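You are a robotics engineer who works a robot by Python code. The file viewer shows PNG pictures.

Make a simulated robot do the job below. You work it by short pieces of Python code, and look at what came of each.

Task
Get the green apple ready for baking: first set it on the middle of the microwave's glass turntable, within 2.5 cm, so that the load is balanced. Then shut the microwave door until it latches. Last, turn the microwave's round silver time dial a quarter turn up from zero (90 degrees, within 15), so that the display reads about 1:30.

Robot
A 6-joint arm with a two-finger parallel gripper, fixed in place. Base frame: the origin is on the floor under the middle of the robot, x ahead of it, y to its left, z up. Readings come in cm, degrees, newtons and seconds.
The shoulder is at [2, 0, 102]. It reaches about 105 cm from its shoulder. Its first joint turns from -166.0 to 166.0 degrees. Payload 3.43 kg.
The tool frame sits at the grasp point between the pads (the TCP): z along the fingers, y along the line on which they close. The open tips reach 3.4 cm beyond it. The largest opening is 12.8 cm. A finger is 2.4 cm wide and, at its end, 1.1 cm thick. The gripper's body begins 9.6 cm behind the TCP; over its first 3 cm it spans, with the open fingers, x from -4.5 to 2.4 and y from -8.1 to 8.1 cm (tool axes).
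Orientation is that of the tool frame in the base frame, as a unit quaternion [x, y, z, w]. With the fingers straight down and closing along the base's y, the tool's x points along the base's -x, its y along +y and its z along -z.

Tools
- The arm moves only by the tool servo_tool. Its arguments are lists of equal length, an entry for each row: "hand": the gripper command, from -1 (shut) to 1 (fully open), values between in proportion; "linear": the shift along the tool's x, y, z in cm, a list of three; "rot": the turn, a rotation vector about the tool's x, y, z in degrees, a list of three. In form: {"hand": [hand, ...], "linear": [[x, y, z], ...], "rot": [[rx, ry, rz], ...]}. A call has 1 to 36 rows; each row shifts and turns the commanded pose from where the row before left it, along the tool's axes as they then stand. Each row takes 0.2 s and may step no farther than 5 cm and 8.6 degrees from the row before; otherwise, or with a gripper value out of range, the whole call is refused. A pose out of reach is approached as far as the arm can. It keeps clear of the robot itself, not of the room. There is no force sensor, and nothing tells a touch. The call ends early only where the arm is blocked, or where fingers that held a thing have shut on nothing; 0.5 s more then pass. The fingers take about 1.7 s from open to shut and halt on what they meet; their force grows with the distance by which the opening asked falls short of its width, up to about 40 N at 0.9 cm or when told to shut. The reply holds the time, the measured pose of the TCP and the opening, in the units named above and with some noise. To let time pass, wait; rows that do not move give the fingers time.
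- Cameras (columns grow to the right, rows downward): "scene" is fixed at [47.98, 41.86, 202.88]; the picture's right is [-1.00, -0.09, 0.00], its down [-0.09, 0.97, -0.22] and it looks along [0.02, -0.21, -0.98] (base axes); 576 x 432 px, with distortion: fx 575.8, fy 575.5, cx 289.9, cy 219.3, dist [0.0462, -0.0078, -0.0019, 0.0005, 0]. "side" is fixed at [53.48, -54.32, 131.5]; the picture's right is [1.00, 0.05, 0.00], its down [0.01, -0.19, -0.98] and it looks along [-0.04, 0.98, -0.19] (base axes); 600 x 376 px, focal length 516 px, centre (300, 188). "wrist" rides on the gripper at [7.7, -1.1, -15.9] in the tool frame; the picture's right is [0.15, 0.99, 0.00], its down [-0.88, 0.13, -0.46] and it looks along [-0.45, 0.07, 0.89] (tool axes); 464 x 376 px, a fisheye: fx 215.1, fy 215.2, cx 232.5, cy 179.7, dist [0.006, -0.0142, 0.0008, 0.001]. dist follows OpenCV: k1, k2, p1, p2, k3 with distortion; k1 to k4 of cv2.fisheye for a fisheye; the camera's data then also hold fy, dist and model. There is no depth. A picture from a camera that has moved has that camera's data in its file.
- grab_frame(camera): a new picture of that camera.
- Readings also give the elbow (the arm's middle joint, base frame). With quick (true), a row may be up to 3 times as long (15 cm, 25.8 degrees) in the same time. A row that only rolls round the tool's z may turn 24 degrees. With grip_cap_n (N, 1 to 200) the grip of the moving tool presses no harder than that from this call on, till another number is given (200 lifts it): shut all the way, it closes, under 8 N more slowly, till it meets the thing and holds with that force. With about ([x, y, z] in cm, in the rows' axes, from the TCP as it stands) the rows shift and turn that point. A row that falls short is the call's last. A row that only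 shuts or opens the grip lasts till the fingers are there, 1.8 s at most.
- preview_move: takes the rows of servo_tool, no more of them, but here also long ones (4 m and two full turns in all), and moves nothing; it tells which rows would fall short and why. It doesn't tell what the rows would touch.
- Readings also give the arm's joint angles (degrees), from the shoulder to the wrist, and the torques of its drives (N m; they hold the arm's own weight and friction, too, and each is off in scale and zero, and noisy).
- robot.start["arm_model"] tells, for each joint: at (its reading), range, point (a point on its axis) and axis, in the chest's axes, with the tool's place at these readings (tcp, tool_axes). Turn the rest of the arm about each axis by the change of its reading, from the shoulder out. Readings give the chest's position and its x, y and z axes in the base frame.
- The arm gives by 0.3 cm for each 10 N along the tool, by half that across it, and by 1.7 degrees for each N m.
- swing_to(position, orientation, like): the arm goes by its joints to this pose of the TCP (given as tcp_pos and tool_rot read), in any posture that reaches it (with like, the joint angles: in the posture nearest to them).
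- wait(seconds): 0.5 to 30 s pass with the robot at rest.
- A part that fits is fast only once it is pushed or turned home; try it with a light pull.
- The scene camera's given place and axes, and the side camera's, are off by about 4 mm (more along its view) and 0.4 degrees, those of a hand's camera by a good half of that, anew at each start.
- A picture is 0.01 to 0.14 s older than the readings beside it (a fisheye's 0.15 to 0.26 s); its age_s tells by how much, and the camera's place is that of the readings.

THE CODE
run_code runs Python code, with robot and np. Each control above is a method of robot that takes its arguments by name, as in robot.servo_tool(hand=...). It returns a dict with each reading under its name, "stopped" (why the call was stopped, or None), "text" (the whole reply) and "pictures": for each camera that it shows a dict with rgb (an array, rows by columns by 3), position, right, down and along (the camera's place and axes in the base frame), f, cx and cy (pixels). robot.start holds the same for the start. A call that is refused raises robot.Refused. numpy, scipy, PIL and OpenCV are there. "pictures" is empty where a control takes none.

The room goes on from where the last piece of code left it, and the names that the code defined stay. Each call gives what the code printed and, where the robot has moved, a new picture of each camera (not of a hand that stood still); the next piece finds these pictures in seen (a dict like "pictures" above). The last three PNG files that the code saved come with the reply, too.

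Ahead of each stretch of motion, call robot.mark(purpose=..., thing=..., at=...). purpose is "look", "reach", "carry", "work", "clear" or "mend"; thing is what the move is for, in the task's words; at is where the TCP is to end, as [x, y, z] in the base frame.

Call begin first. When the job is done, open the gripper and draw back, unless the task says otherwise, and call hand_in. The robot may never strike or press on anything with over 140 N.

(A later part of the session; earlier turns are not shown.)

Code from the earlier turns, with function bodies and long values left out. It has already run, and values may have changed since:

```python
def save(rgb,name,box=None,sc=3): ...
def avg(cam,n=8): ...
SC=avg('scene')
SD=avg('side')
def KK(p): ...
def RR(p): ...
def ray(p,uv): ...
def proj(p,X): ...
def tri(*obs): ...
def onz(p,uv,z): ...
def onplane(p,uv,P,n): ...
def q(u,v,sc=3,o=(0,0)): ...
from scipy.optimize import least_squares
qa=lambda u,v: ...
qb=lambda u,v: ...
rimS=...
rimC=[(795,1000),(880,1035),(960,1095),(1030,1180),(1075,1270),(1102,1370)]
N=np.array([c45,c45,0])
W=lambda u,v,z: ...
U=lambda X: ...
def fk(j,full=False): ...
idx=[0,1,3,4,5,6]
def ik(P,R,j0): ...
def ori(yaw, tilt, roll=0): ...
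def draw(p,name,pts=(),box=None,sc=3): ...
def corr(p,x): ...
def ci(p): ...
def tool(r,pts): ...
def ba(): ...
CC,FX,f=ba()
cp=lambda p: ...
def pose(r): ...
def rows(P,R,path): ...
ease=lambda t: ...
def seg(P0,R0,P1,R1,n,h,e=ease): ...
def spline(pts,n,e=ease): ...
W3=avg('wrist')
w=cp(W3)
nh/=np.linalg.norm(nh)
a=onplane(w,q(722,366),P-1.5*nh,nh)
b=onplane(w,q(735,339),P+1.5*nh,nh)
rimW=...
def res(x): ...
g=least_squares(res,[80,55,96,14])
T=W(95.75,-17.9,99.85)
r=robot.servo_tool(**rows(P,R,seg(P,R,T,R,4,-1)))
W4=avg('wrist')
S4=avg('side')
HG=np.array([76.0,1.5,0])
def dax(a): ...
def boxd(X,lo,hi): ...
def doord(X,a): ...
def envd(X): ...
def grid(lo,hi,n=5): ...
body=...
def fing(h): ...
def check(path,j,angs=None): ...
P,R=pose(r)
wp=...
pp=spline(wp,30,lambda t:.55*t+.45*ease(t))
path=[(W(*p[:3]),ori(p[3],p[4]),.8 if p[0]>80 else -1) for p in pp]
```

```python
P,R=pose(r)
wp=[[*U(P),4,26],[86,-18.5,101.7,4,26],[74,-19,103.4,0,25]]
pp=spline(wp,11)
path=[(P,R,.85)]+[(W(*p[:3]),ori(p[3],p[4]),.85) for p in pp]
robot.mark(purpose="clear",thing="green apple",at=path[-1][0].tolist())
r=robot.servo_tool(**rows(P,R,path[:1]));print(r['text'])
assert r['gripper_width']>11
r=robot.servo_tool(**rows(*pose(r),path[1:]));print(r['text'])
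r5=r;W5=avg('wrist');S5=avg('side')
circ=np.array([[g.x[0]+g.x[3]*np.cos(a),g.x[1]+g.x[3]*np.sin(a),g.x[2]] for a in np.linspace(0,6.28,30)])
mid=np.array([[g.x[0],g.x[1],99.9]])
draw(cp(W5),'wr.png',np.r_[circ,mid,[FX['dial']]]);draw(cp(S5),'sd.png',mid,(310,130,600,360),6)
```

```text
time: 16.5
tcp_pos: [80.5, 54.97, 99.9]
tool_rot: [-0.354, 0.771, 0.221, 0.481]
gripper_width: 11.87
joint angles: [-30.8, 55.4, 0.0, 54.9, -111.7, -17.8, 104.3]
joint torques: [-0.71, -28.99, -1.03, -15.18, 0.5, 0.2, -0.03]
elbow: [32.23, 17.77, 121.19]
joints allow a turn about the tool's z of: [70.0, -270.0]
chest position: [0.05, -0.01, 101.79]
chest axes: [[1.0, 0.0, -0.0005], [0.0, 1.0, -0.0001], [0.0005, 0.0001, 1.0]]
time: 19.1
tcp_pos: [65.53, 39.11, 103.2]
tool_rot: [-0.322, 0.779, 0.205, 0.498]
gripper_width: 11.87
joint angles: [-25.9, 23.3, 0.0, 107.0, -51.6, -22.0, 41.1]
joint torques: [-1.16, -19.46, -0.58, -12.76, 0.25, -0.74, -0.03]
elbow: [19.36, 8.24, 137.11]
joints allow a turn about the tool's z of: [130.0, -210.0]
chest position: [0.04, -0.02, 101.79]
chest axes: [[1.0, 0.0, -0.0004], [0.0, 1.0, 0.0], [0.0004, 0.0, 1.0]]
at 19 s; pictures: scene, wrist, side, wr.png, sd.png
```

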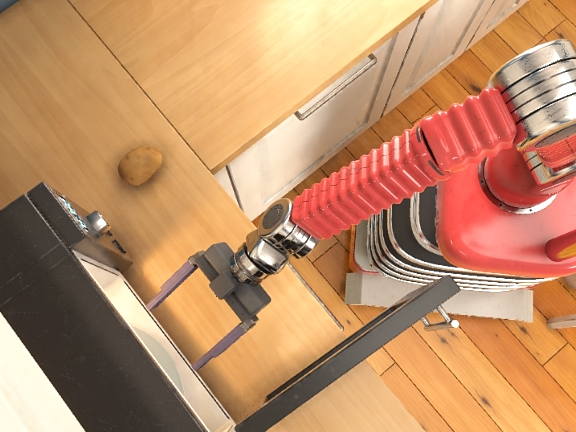

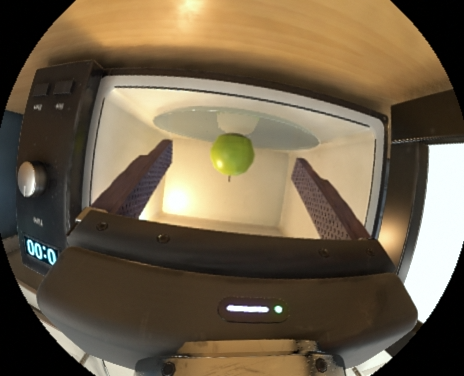

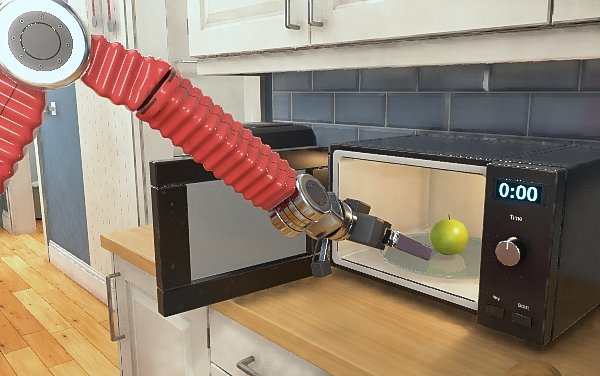

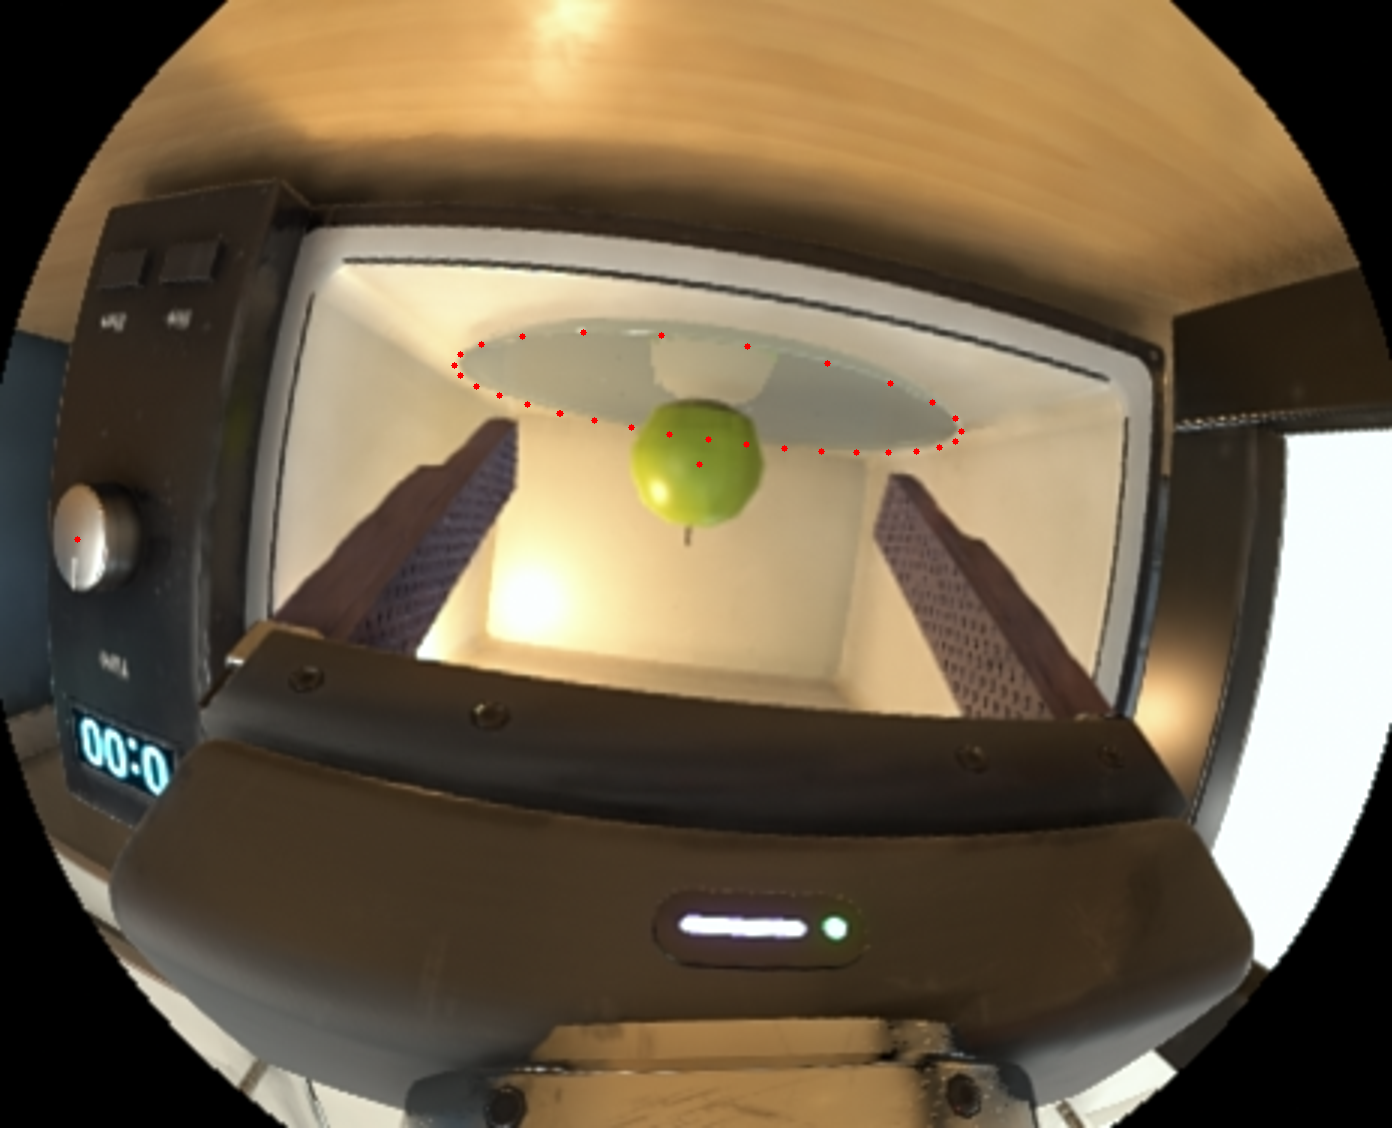

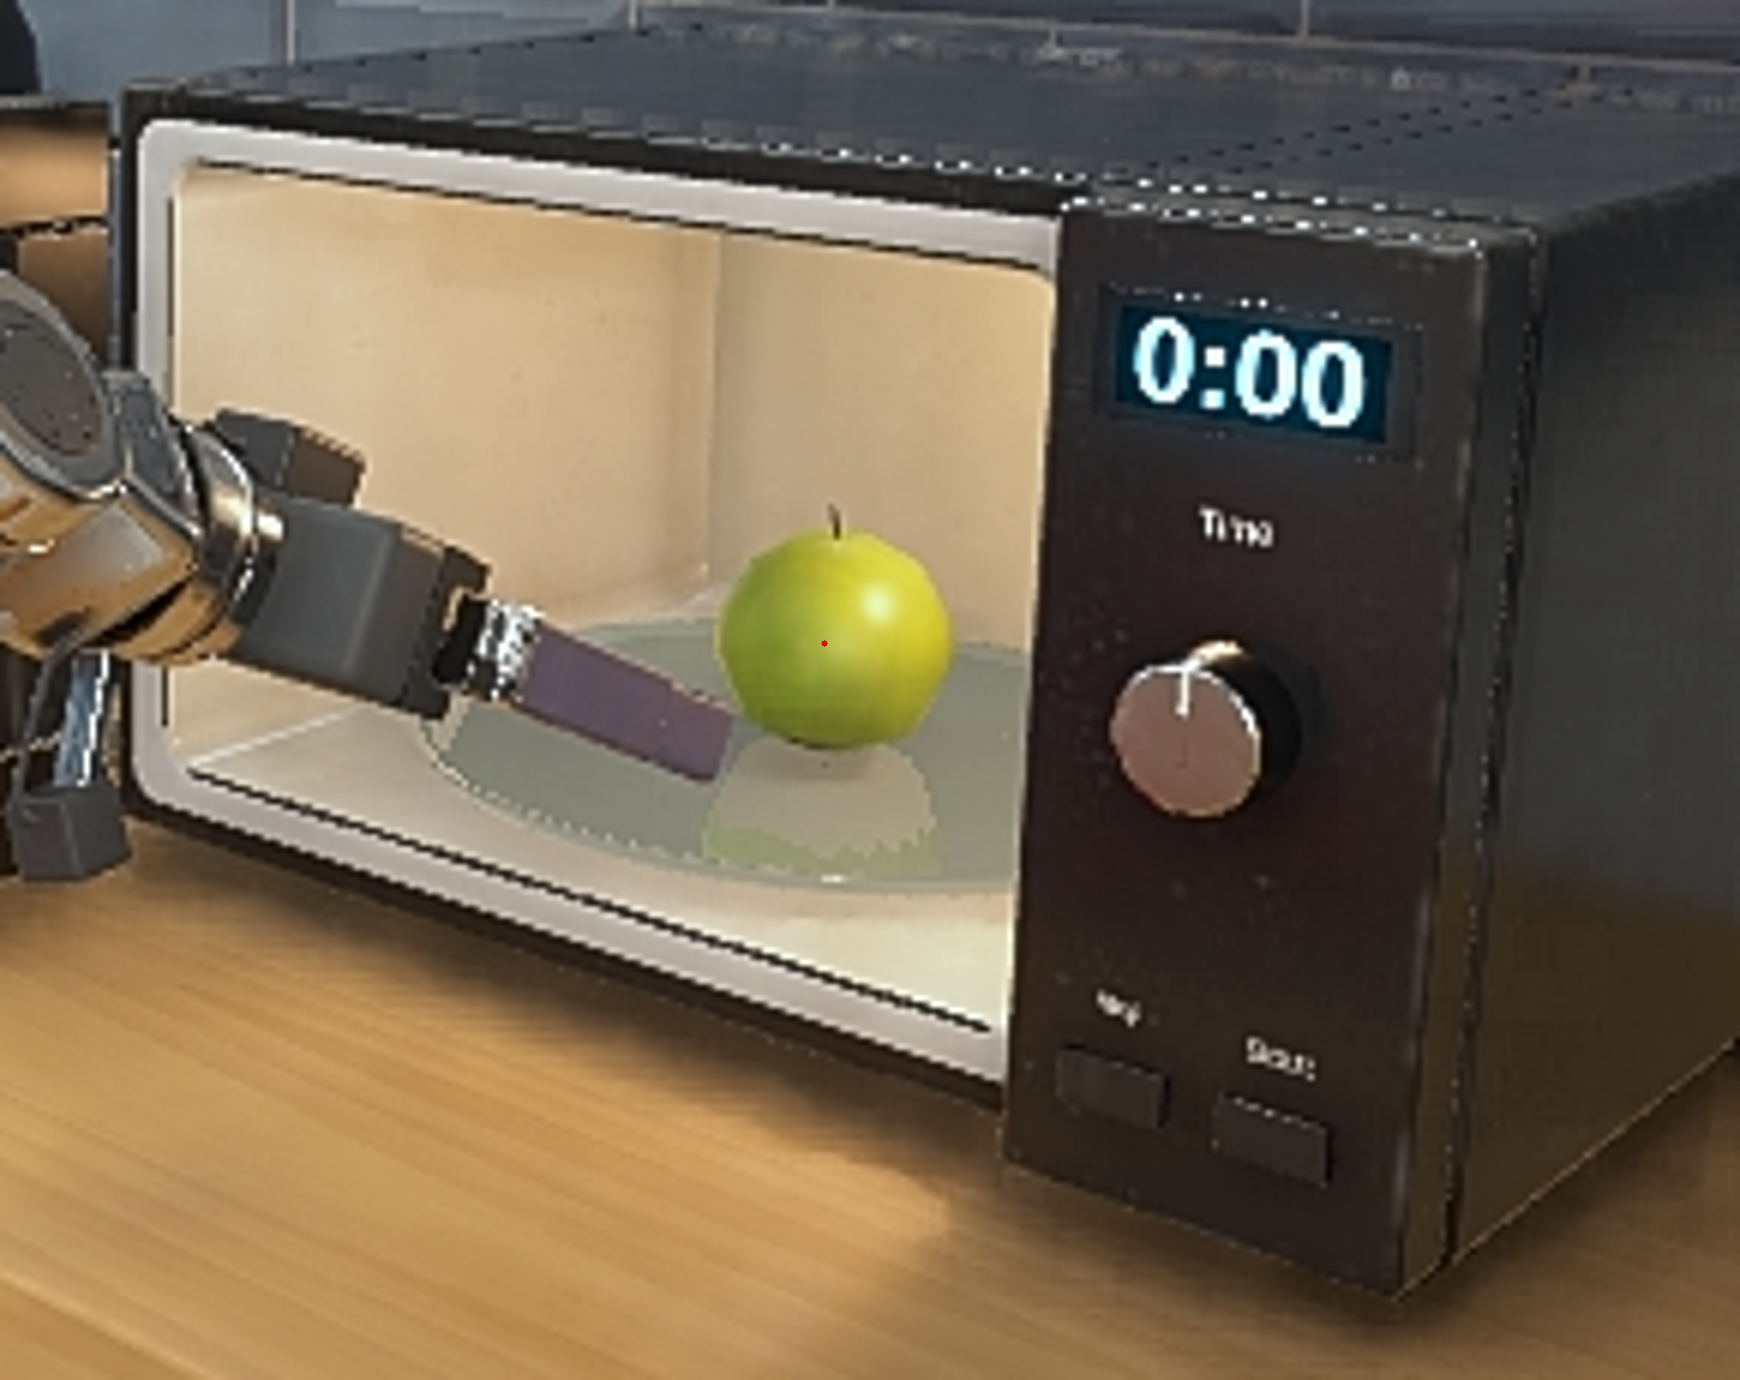

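```python
X,e=tri((cp(W5),q(697,462)),(cp(S5),qa(835,638)));print('apple',U(X),e,np.linalg.norm(X[:2]-g.x[:2]))
P,R=pose(r)
def pushpose(a,gap=0,rho=28.3):
    f=np.clip(1-a/95.2,0,1)
    Rr=ori(np.interp(f,[0,.5,1],[-38,-17,-2]),np.interp(f,[0,.5,1],[20,11,8]))
    e,n=dax(a);tip=HG+rho*e+[0,0,116.9]
    p=W(*tip)-3.4*Rr[:,2]
    d=((U(p+fing(-1)@Rr.T)-HG)@n).min()
    return p+W(*n)*(gap-d),Rr,-1
p0=pushpose(95.2,1.5);print(U(p0[0]))
wp=[[*U(P),0,25],[64.5,-19.5,108,-16,22],[57,-17.5,119.5,-31,19],[51.5,-8.5,126.3,-36,19],[46.8,3.5,126.3,-38,20],[45.3,8.2,122.5,-38,20],[*U(p0[0]),-38,20]]
pp=spline(wp,22,lambda t:.35*t+.65*ease(t))
pathA=[(W(*p[:3]),ori(p[3],p[4]),-1) for p in pp]
jE=check(pathA,r['joint angles'])
print(robot.preview_move(**rows(P,R,pathA))['text'])
ts=np.linspace(0,1,29)[1:]
angs=98.2+(2.5-98.2)*(.3*ts+.7*ease(ts))
pathB=[pushpose(a) for a in angs]
jF=check(pathB,jE,np.minimum(angs,95.2))
```

```text
apple [ 96.23 -17.92  99.85] [0.15 0.15] 0.643772283725158
[ 45.55   8.75 118.06]
0 [ 72.79 -18.87 103.56] [-26.  22. 109. -46. -22.  36.] door f/b/a 16.6 10.2 11.0 env 6.7 17.0
1 [ 71.22 -19.08 104.11] [-26.  19. 112. -38. -21.  30.] door f/b/a 17.0 10.2 10.6 env 8.3 17.6
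2 [ 69.36 -19.27 104.92] [-27.  16. 116. -29. -21.  23.] door f/b/a 17.0 9.9 10.0 env 10.0 18.6
3 [ 67.31 -19.42 106.01] [-28.  13. 119. -17. -20.  14.] door f/b/a 16.8 9.4 9.3 env 11.3 19.9
4 [ 65.22 -19.49 107.42] [-29.   9. 122.  -5. -19.   4.] door f/b/a 16.5 8.8 8.4 env 12.9 21.6
5 [ 63.24 -19.45 109.28] [-30.   5. 125.  10. -19.  -8.] door f/b/a 16.0 8.0 7.4 env 14.2 23.7
6 [ 61.36 -19.17 111.96] [-32.   1. 126.  30. -18. -25.] door f/b/a 15.3 7.0 6.2 env 14.5 26.4
7 [ 59.57 -18.64 115.16] [-35.  -3. 126.  52. -20. -45.] door f/b/a 14.3 5.9 5.0 env 15.5 29.4
8 [ 57.81 -17.9  118.28] [-38.  -7. 126.  71. -22. -62.] door f/b/a 13.2 4.8 4.8 env 17.2 32.6
9 [ 56.04 -16.75 120.91] [-41. -11. 125.  84. -26. -74.] door f/b/a 12.3 5.0 5.6 env 19.0 35.5
10 [ 54.32 -14.27 123.61] [-46. -14. 124.  95. -33. -83.] door f/b/a 11.1 5.0 7.1 env 21.0 38.5
11 [ 52.71 -11.05 125.69] [-52. -17. 123. 100. -40. -87.] door f/b/a 10.1 2.9 9.0 env 23.1 40.9
12 [ 51.21  -7.89 126.3 ] [-59. -18. 123. 102. -48. -86.] door f/b/a 8.8 1.8 10.2 env 24.7 42.0
13 [ 49.77  -4.59 126.3 ] [-66. -18. 123. 103. -55. -85.] door f/b/a 7.1 2.8 11.5 env 26.1 42.6
14 [ 48.47  -1.21 126.3 ] [-72. -17. 122. 105. -62. -83.] door f/b/a 5.3 5.6 13.4 env 27.4 43.3
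15 [ 47.37   1.86 126.3 ] [-78. -16. 121. 106. -67. -82.] door f/b/a 4.3 7.6 15.4 env 28.4 43.8
16 [ 46.48   4.43 126.12] [-83. -15. 120. 106. -72. -80.] door f/b/a 4.1 8.2 17.2 env 29.3 44.1
17 [ 45.66   6.84 124.54] [-87. -13. 121. 106. -75. -76.] door f/b/a 2.6 8.0 18.2 env 30.0 43.2
18 [ 45.3    8.15 122.66] [-89. -11. 122. 106. -75. -73.] door f/b/a 1.5 7.8 18.3 env 29.5 41.8
19 [ 45.31   8.52 120.98] [-89. -10. 124. 106. -75. -70.] door f/b/a 1.5 7.3 17.8 env 27.9 40.4
20 [ 45.4    8.7  119.37] [-89.  -9. 125. 105. -75. -68.] door f/b/a 1.4 6.8 17.3 env 26.3 39.0
21 [ 45.55   8.75 118.06] [-89.  -8. 126. 105. -74. -66.] door f/b/a 1.5 6.2 16.5 env 24.9 37.9
every row is in reach
0 [ 45.54   8.13 118.06] [-88.  -9. 127. 104. -73. -66.] door f/b/a 0.9 6.0 16.2 env 25.0 37.9
1 [ 45.42   7.31 118.06] [-87. -10. 128. 104. -73. -66.] door f/b/a 0.1 5.5 15.8 env 25.0 37.9
2 [ 45.26   6.25 118.04] [-86. -12. 130. 103. -71. -66.] door f/b/a -0.0 5.6 15.7 env 25.0 38.0
3 [ 45.12   4.98 118.02] [-85. -14. 132. 101. -69. -66.] door f/b/a -0.0 5.7 15.7 env 25.0 38.2
4 [ 45.03   3.51 117.99] [-83. -16. 134.  99. -66. -67.] door f/b/a 0.0 5.9 15.7 env 25.0 38.2
5 [ 45.01   1.85 117.95] [-80. -18. 136.  97. -63. -67.] door f/b/a -0.0 6.0 15.7 env 25.0 38.3
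6 [ 45.1    0.02 117.91] [-76. -20. 138.  94. -58. -67.] door f/b/a -0.0 6.0 15.7 env 25.0 38.2
7 [ 45.32  -1.96 117.87] [-72. -22. 140.  91. -53. -67.] door f/b/a -0.0 5.9 15.7 env 24.9 38.1
8 [ 45.7   -4.05 117.83] [-66. -24. 142.  86. -47. -66.] door f/b/a 0.0 5.9 15.7 env 24.9 37.9
9 [ 46.27  -6.22 117.78] [-60. -25. 143.  80. -40. -64.] door f/b/a 0.0 5.9 15.8 env 24.8 37.5
10 [ 47.03  -8.42 117.73] [-52. -25. 144.  71. -33. -59.] door f/b/a -0.0 6.0 15.9 env 24.7 37.0
11 [ 47.99 -10.63 117.68] [-45. -24. 144.  57. -27. -48.] door f/b/a 0.0 6.0 15.9 env 24.6 36.3
12 [ 49.16 -12.79 117.63] [-38. -22. 143.  37. -22. -32.] door f/b/a 0.0 6.1 16.0 env 24.5 35.5
13 [ 50.51 -14.87 117.58] [-32. -20. 142.  15. -22. -13.] door f/b/a 0.0 6.3 16.2 env 24.4 34.5
14 [ 52.04 -16.81 117.54] [-28. -16. 140.  -2. -23.   2.] door f/b/a 0.0 6.3 16.3 env 22.9 33.5
15 [ 53.71 -18.58 117.52] [-24. -13. 137. -14. -25.  12.] door f/b/a -0.0 6.5 16.6 env 21.2 32.5
16 [ 55.49 -20.17 117.51] [-22.  -9. 134. -22. -27.  18.] door f/b/a -0.0 6.6 16.8 env 19.5 31.5
17 [ 57.34 -21.56 117.49] [-20.  -6. 131. -28. -28.  23.] door f/b/a 0.0 6.8 17.1 env 17.6 30.4
18 [ 59.2  -22.76 117.47] [-18.  -2. 128. -33. -30.  27.] door f/b/a -0.0 7.1 17.4 env 15.8 29.4
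19 [ 61.05 -23.75 117.46] [-18.   1. 125. -37. -31.  29.] door f/b/a -0.0 7.3 17.7 env 14.0 28.4
20 [ 62.84 -24.56 117.45] [-17.   4. 121. -40. -32.  32.] door f/b/a -0.0 7.5 17.9 env 12.2 27.6
21 [ 64.53 -25.2  117.43] [-17.   7. 118. -42. -32.  34.] door f/b/a 0.0 7.8 18.0 env 10.5 26.8
22 [ 66.09 -25.68 117.42] [-17.   9. 116. -44. -33.  35.] door f/b/a -0.0 8.0 18.2 env 9.0 26.1
23 [ 67.5  -26.03 117.41] [-17.  11. 113. -46. -33.  37.] door f/b/a -0.0 8.2 18.3 env 7.6 25.6
24 [ 68.74 -26.27 117.4 ] [-17.  13. 111. -47. -33.  38.] door f/b/a -0.0 8.3 18.4 env 6.3 25.2
25 [ 69.78 -26.44 117.39] [-17.  14. 109. -48. -34.  39.] door f/b/a 0.0 8.4 18.5 env 5.3 24.8
26 [ 70.61 -26.54 117.39] [-17.  15. 107. -49. -34.  40.] door f/b/a 0.0 8.5 18.6 env 4.5 24.6
27 [ 71.23 -26.6  117.38] [-17.  16. 106. -50. -34.  40.] door f/b/a 0.0 8.6 18.7 env 3.9 24.4
at 19 s; pictures: scene, wrist, side
```

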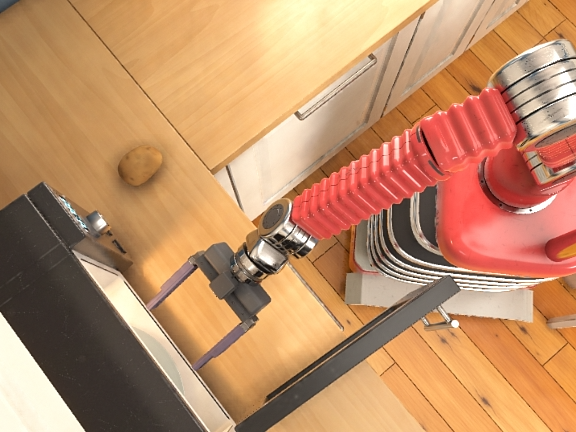

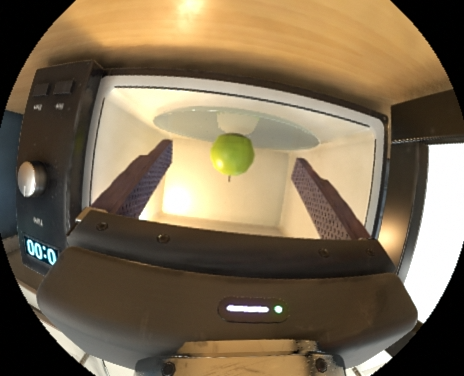

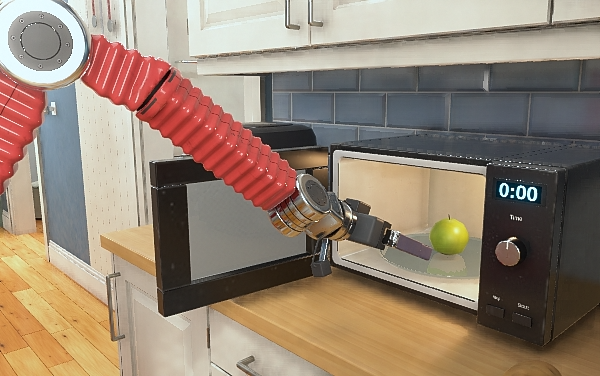

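```python
P,R=pose(r);RHO=26.5
p0=pushpose(95.2,1.8,RHO);print(U(p0[0]))
wp=[[*U(P),0,25],[64.5,-19.5,108,-16,22],[57.5,-17.5,120,-31,19],[52,-8.5,127.5,-36,20],[48,3.5,127,-38,20],[47,8.3,122.8,-38,20],[*U(p0[0]),-38,20]]
pp=spline(wp,23,lambda t:.35*t+.65*ease(t))
pathA=[(W(*p[:3]),ori(p[3],p[4]),-1) for p in pp]
jE=check(pathA,r['joint angles'])
mn=min(doord(U(p+np.r_[body,fing(-1)]@Rr.T),95.2).min() for p,Rr,h in pathA);print(mn)
assert mn>1.4
robot.mark(purpose="reach",thing="microwave door",at=p0[0].tolist())
r=robot.servo_tool(**rows(P,R,pathA));print(r['text'],U(r['tcp_pos']))
C6=avg('scene');draw(cp(C6),'sc.png',[r['tcp_pos']],(300,220,576,432),5)
```

```text
[ 47.37   8.89 118.06]
0 [ 72.82 -18.86 103.53] [-26.  22. 109. -46. -22.  37.] door f/b/a 16.6 10.2 11.0 env 6.7 17.0
1 [ 71.3  -19.06 104.05] [-26.  20. 112. -39. -21.  31.] door f/b/a 17.0 10.2 10.6 env 8.2 17.5
2 [ 69.5  -19.25 104.8 ] [-27.  17. 116. -30. -21.  23.] door f/b/a 17.0 9.9 10.1 env 9.8 18.5
3 [ 67.53 -19.4  105.83] [-27.  13. 119. -19. -20.  15.] door f/b/a 16.8 9.4 9.4 env 11.1 19.7
4 [ 65.53 -19.49 107.15] [-28.  10. 122.  -7. -20.   6.] door f/b/a 16.5 8.9 8.6 env 12.6 21.3
5 [ 63.69 -19.48 108.84] [-30.   6. 124.   7. -19.  -6.] door f/b/a 16.1 8.2 7.7 env 14.1 23.2
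6 [ 61.98 -19.26 111.31] [-32.   2. 125.  25. -18. -21.] door f/b/a 15.5 7.3 6.5 env 14.2 25.7
7 [ 60.38 -18.82 114.4 ] [-34.  -2. 126.  47. -19. -40.] door f/b/a 14.6 6.2 5.3 env 14.8 28.6
8 [ 58.83 -18.17 117.63] [-37.  -6. 125.  67. -21. -58.] door f/b/a 13.6 5.0 4.9 env 16.1 31.7
9 [ 57.23 -17.34 120.42] [-39.  -9. 124.  81. -24. -71.] door f/b/a 12.8 5.1 5.5 env 17.8 34.6
10 [ 55.58 -15.53 123.21] [-43. -12. 123.  93. -29. -82.] door f/b/a 12.0 6.0 7.0 env 19.7 37.7
11 [ 53.98 -12.75 125.8 ] [-49. -15. 121. 102. -36. -90.] door f/b/a 11.3 4.2 9.1 env 21.8 40.4
12 [ 52.52  -9.65 127.35] [-55. -17. 120. 105. -44. -91.] door f/b/a 10.7 3.5 11.0 env 23.7 42.1
13 [ 51.21  -6.62 127.49] [-61. -17. 120. 105. -51. -89.] door f/b/a 9.1 3.3 11.8 env 25.0 43.4
14 [ 49.99  -3.26 127.41] [-68. -17. 120. 106. -57. -87.] door f/b/a 7.2 4.2 12.9 env 26.2 43.7
15 [ 48.94   0.03 127.26] [-74. -16. 119. 106. -64. -84.] door f/b/a 5.5 6.4 14.6 env 27.2 44.0
16 [ 48.15   2.89 127.06] [-79. -14. 118. 106. -68. -82.] door f/b/a 5.1 8.4 16.2 env 27.9 44.1
17 [ 47.57   5.36 126.26] [-83. -13. 118. 106. -72. -80.] door f/b/a 4.3 8.1 17.4 env 28.3 43.7
18 [ 47.13   7.45 124.37] [-86. -11. 119. 106. -74. -76.] door f/b/a 2.5 7.4 17.9 env 28.7 42.3
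19 [ 47.     8.36 122.54] [-87.  -9. 121. 106. -74. -73.] door f/b/a 1.8 6.6 17.6 env 28.7 40.8
20 [ 47.06   8.68 120.86] [-87.  -8. 122. 105. -74. -70.] door f/b/a 1.8 6.0 17.1 env 27.5 39.3
21 [ 47.2    8.85 119.31] [-87.  -7. 123. 104. -73. -68.] door f/b/a 1.7 5.4 16.3 env 26.0 37.9
22 [ 47.37   8.89 118.06] [-87.  -6. 124. 104. -72. -66.] door f/b/a 1.8 4.9 15.5 env 24.7 36.8
1.7443421047871523
time: 24.2
tcp_pos: [27.36, 39.76, 118.07]
tool_rot: [-0.047, 0.818, 0.034, 0.573]
gripper_width: 0.0
joint angles: [-87.1, -6.0, 0.0, 123.8, 103.9, -72.7, -65.9]
joint torques: [-1.23, -8.43, -0.49, -13.59, -1.67, -0.47, -0.09]
elbow: [2.13, -0.15, 142.26]
joints allow a turn about the tool's z of: [230.0, -100.0]
chest position: [0.01, -0.02, 101.79]
chest axes: [[1.0, 0.0, -0.0001], [0.0, 1.0, 0.0], [0.0001, 0.0, 1.0]] [ 47.46   8.77 118.07]
at 24 s; pictures: scene, wrist, side, sc.png
```

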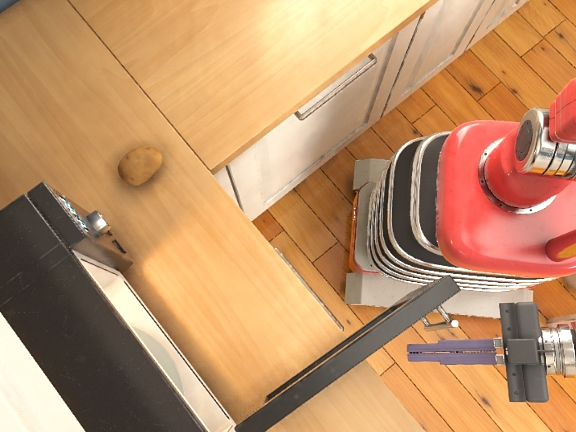

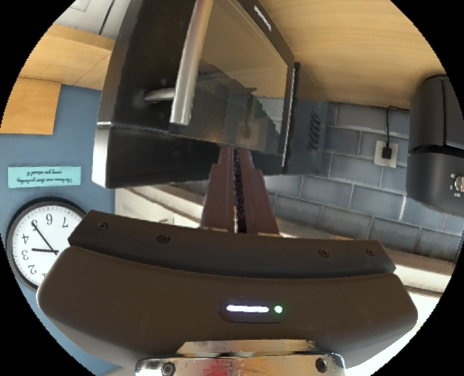

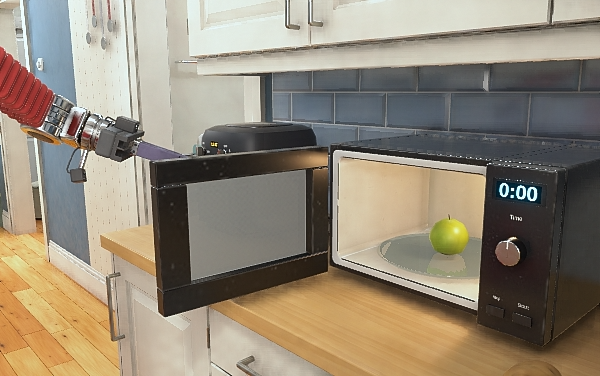

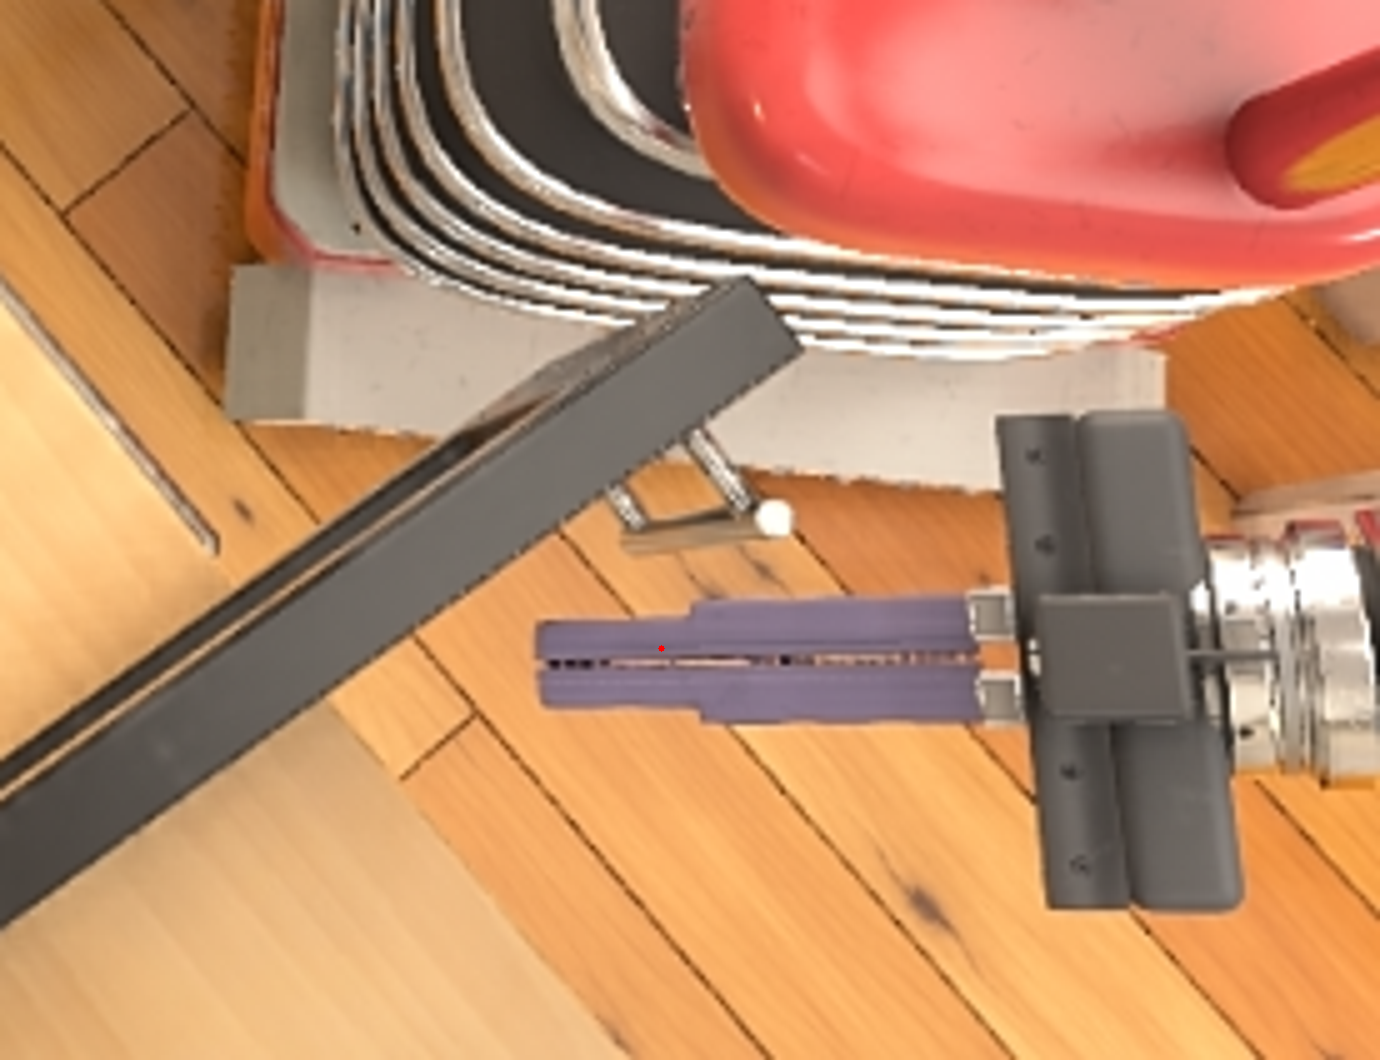

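```python
P,R=pose(r)
ts=np.linspace(0,1,31)[1:]
angs=99+(1.0-99)*(.2*ts+.8*ease(ts))
pathB=[pushpose(a,0,RHO) for a in angs]
j=r['joint angles'];J=[]
for p,Rr,h in pathB: j,_=ik(p,Rr,j);J.append(j)
J=np.array(J);print(J.min(0),J.max(0),np.abs(np.diff(J,axis=0)).max(0))
pv=robot.preview_move(**rows(P,R,pathB))['text'];print(pv);assert 'every row' in pv
robot.mark(purpose="work",thing="microwave door",at=pushpose(0,0,RHO)[0].tolist())
r=robot.servo_tool(**rows(P,R,pathB));print(r['text'],U(r['tcp_pos']),U(pathB[-1][0]))
C7=avg('scene');S7=avg('side');W7=avg('wrist');r7=r
draw(cp(C7),'sc.png',[r['tcp_pos']],(0,160,280,432),5);draw(cp(S7),'sd.png',[],(290,120,600,360),5);draw(cp(W7),'wr.png',[FX['dial']])
```

```text
[-86.63 -22.35   0.   106.35 -47.3  -71.93 -66.75] [-18.7   16.15   0.   142.27 103.54 -22.86  38.76] [ 6.41  3.25  0.    3.06 19.48  6.3  16.56]
every row is in reach
time: 30.6
tcp_pos: [68.4, 33.58, 117.5]
tool_rot: [-0.276, 0.704, 0.239, 0.609]
gripper_width: 0.0
joint angles: [-19.2, 15.9, 0.0, 106.1, -47.5, -32.2, 39.1]
joint torques: [-1.36, -17.62, -0.33, -13.97, 0.75, -0.97, -0.01]
elbow: [16.16, 4.93, 139.31]
joints allow a turn about the tool's z of: [130.0, -210.0]
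chest position: [0.03, -0.02, 101.79]
chest axes: [[1.0, 0.0, -0.0003], [0.0, 1.0, 0.0], [0.0003, 0.0, 1.0]] [ 72.11 -24.62 117.5 ] [ 71.98 -24.86 117.38]
at 31 s; pictures: scene, wrist, side, sc.png, sd.png, wr.png
```

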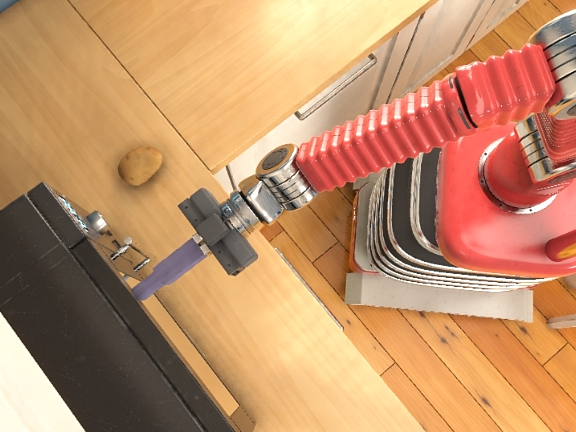

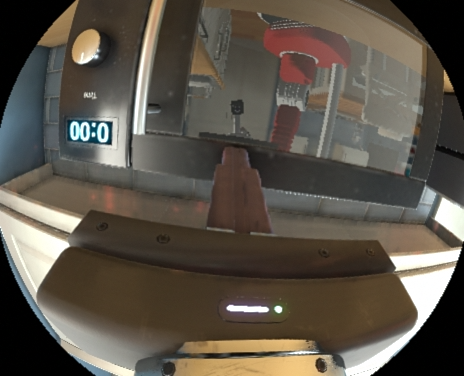

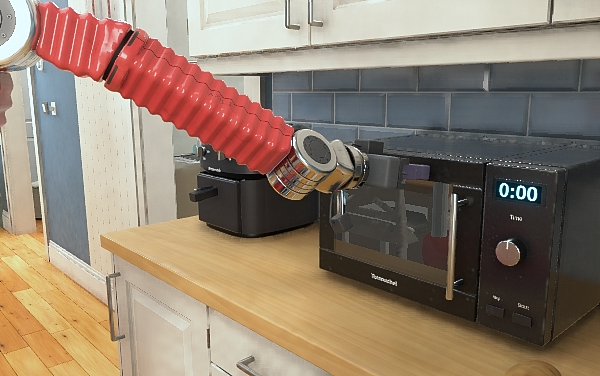

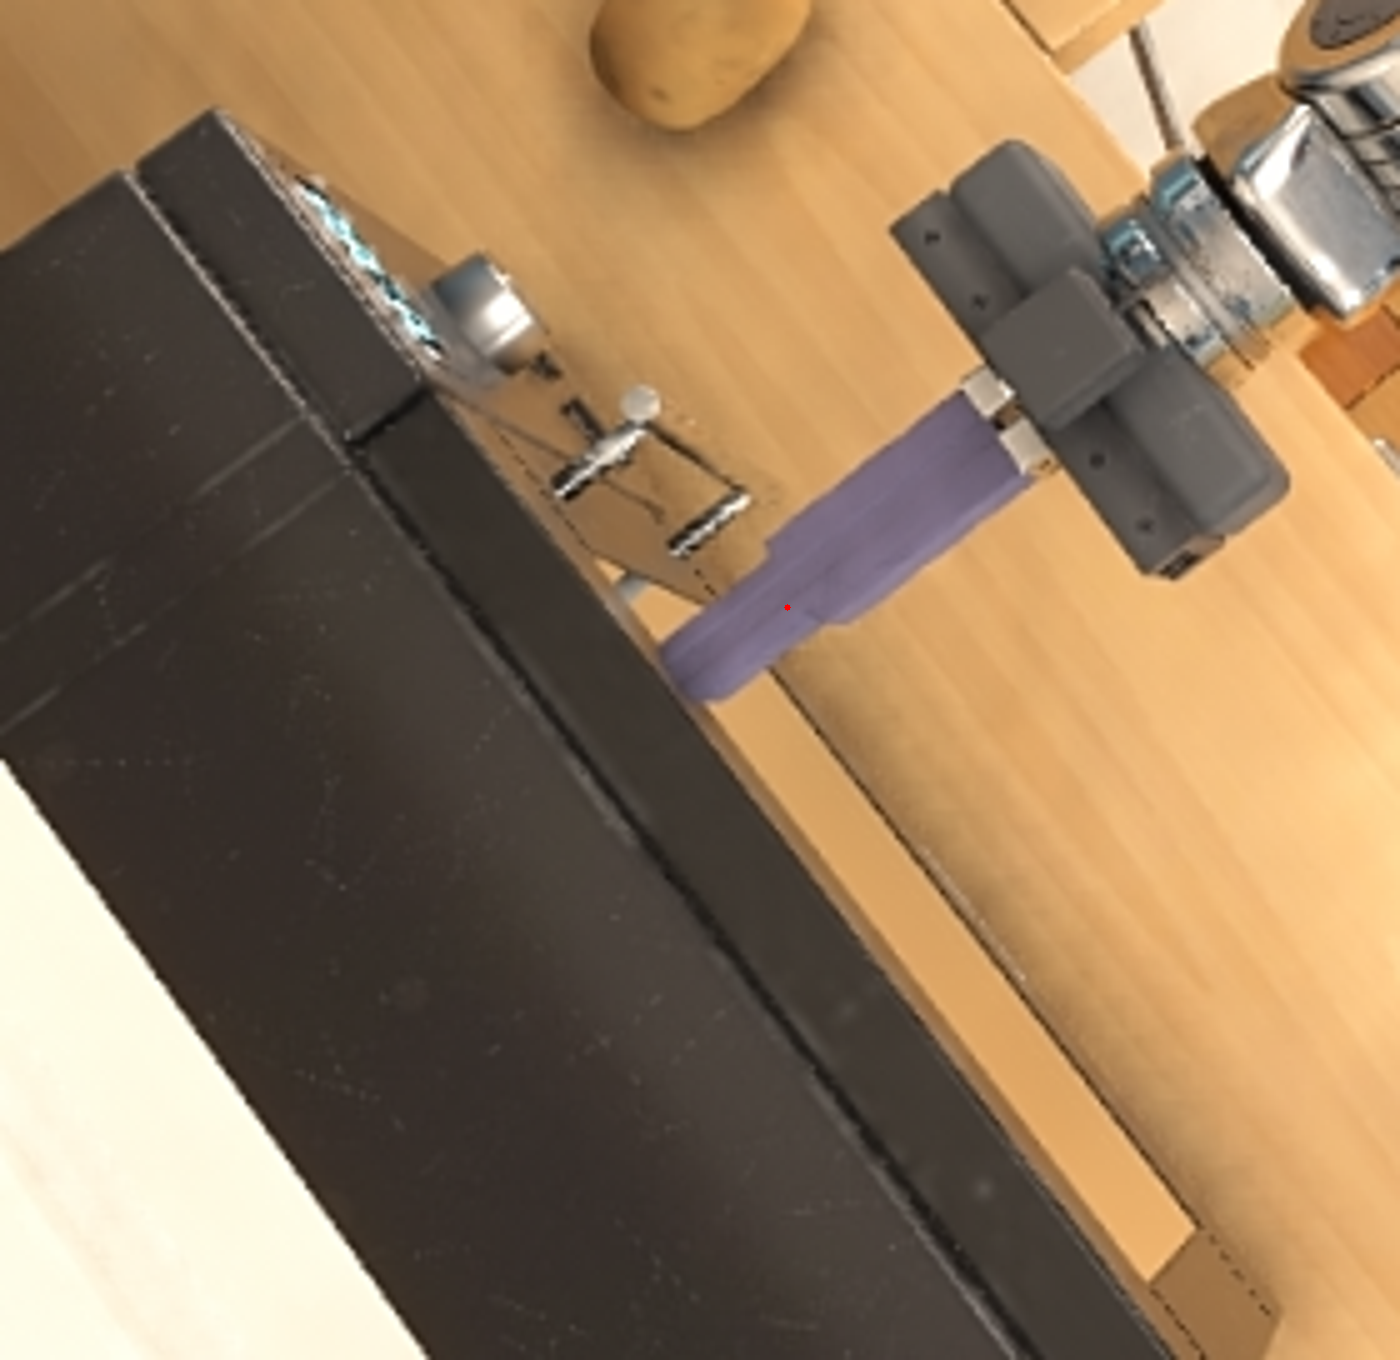

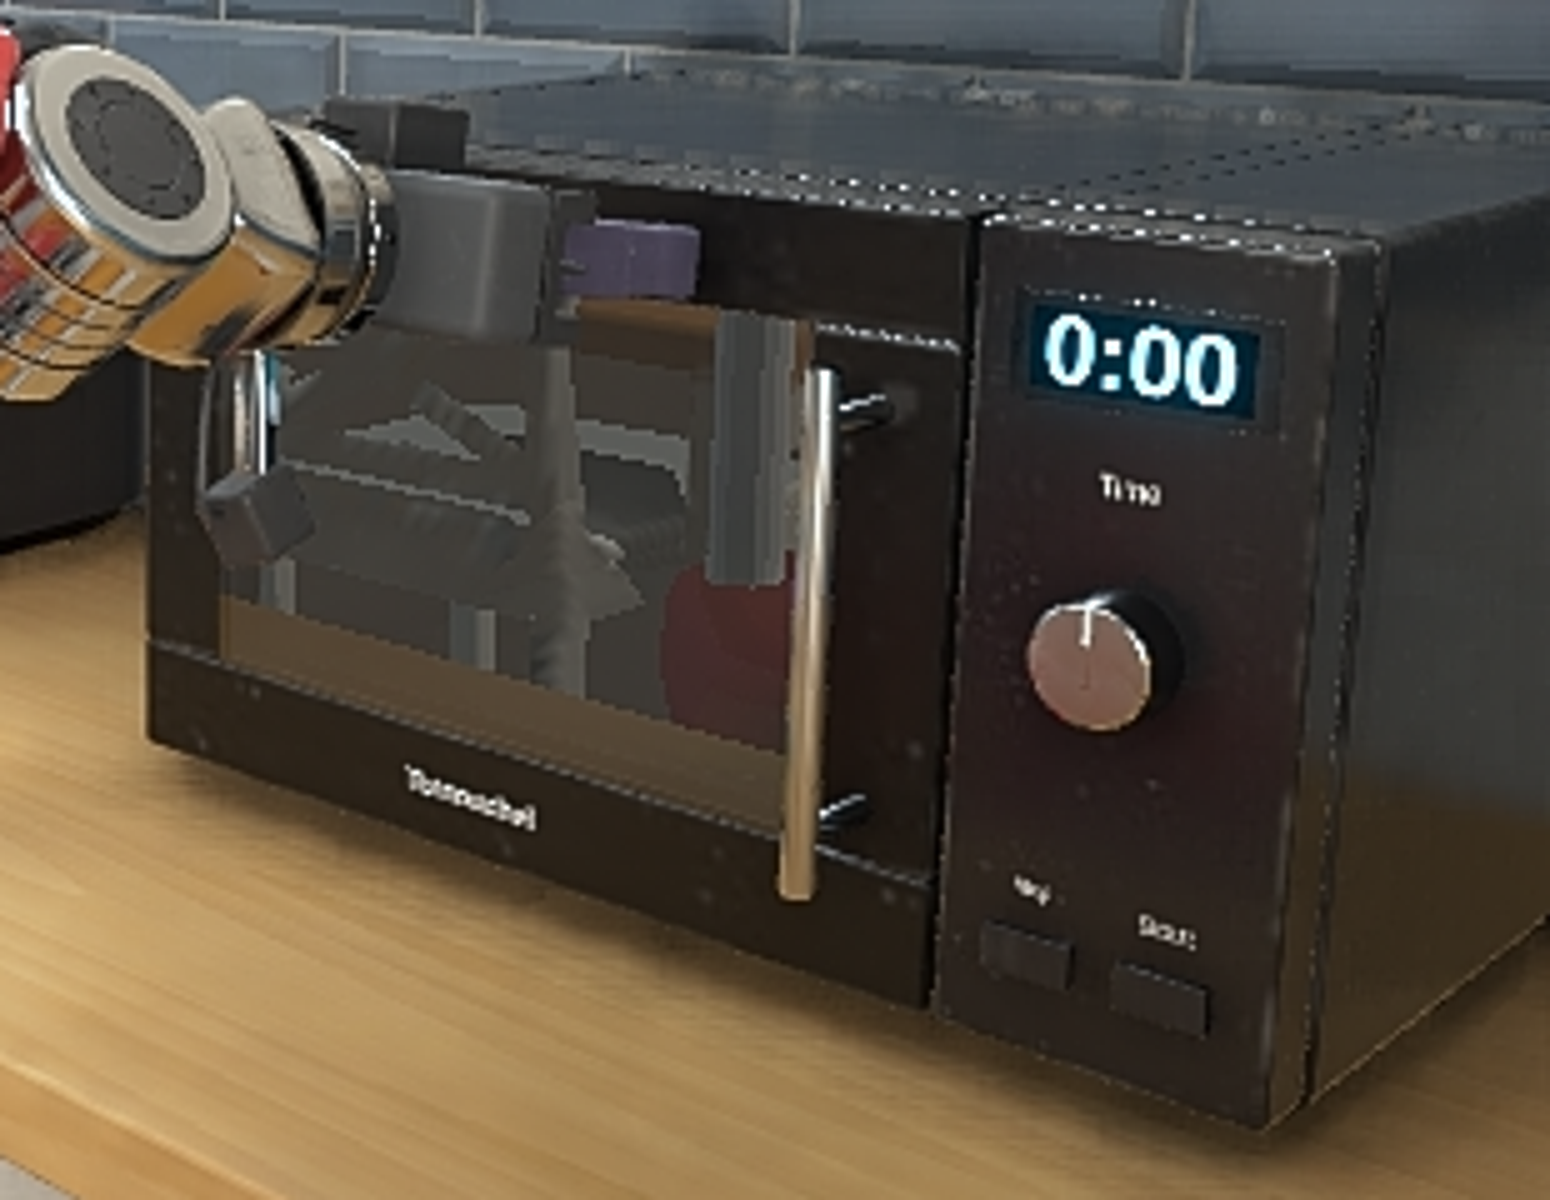

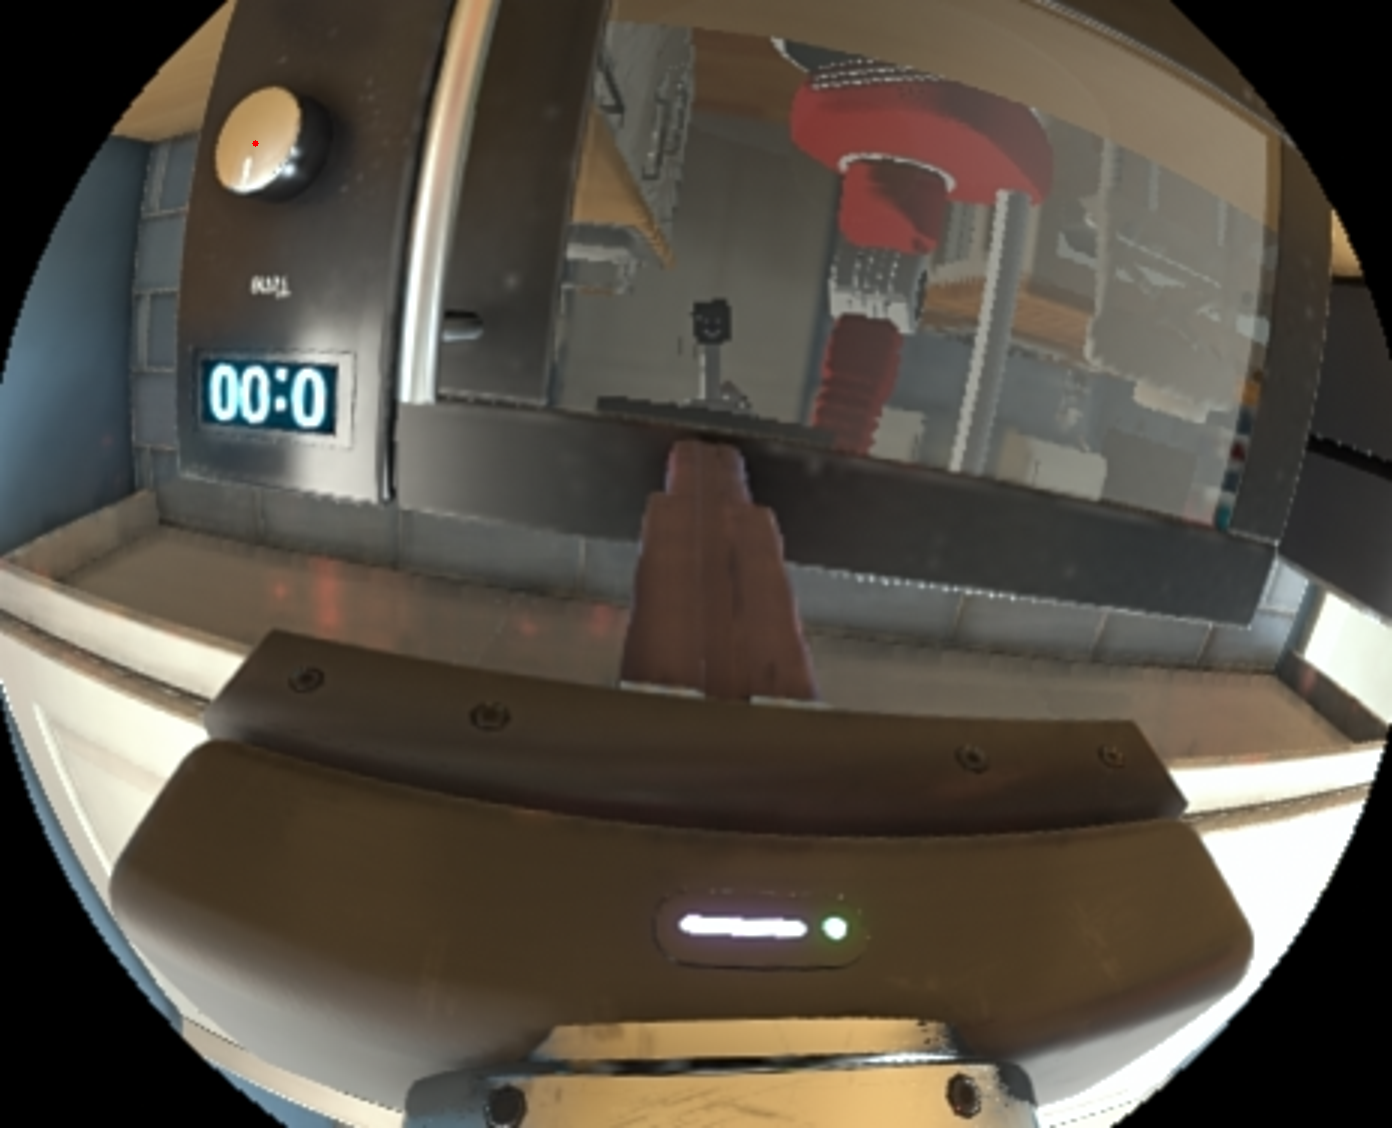

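```python
P,R=pose(r)
r=robot.servo_tool(**rows(P,R,seg(P,R,P+.8*N,R,3,-1)+[(P+.8*N,R,-1)]));print(r['text'],U(r['tcp_pos']),U(P+.8*N))
C8=avg('scene');S8=avg('side');W8=avg('wrist')
def two(a,b,box,sc,name):
    x0,y0,x1,y1=box;save(np.concatenate([a['rgb'][y0:y1,x0:x1],b['rgb'][y0:y1,x0:x1]],1),name,None,sc)
two(C7,C8,(30,190,150,320),7,'sc.png');two(S7,S8,(420,150,570,350),5,'sd.png')
draw(cp(W7),'a.png',[FX['dial']],(55,10,155,90),10)
```

```text
time: 31.5
tcp_pos: [68.42, 33.6, 117.5]
tool_rot: [-0.275, 0.704, 0.238, 0.61]
gripper_width: 0.0
joint angles: [-19.2, 16.1, 0.0, 106.0, -47.4, -32.5, 39.0]
joint torques: [-5.28, -15.22, -0.33, -18.93, 0.87, -1.57, -0.09]
elbow: [16.14, 5.01, 139.41]
joints allow a turn about the tool's z of: [130.0, -210.0]
chest position: [-0.02, -0.04, 101.79]
chest axes: [[1.0, 0.0, 0.0002], [0.0, 1.0, 0.0003], [-0.0002, -0.0003, 1.0]] [ 72.14 -24.62 117.5 ] [ 72.91 -24.62 117.5 ]
at 32 s; pictures: scene, wrist, side, sc.png, sd.png, a.png
```

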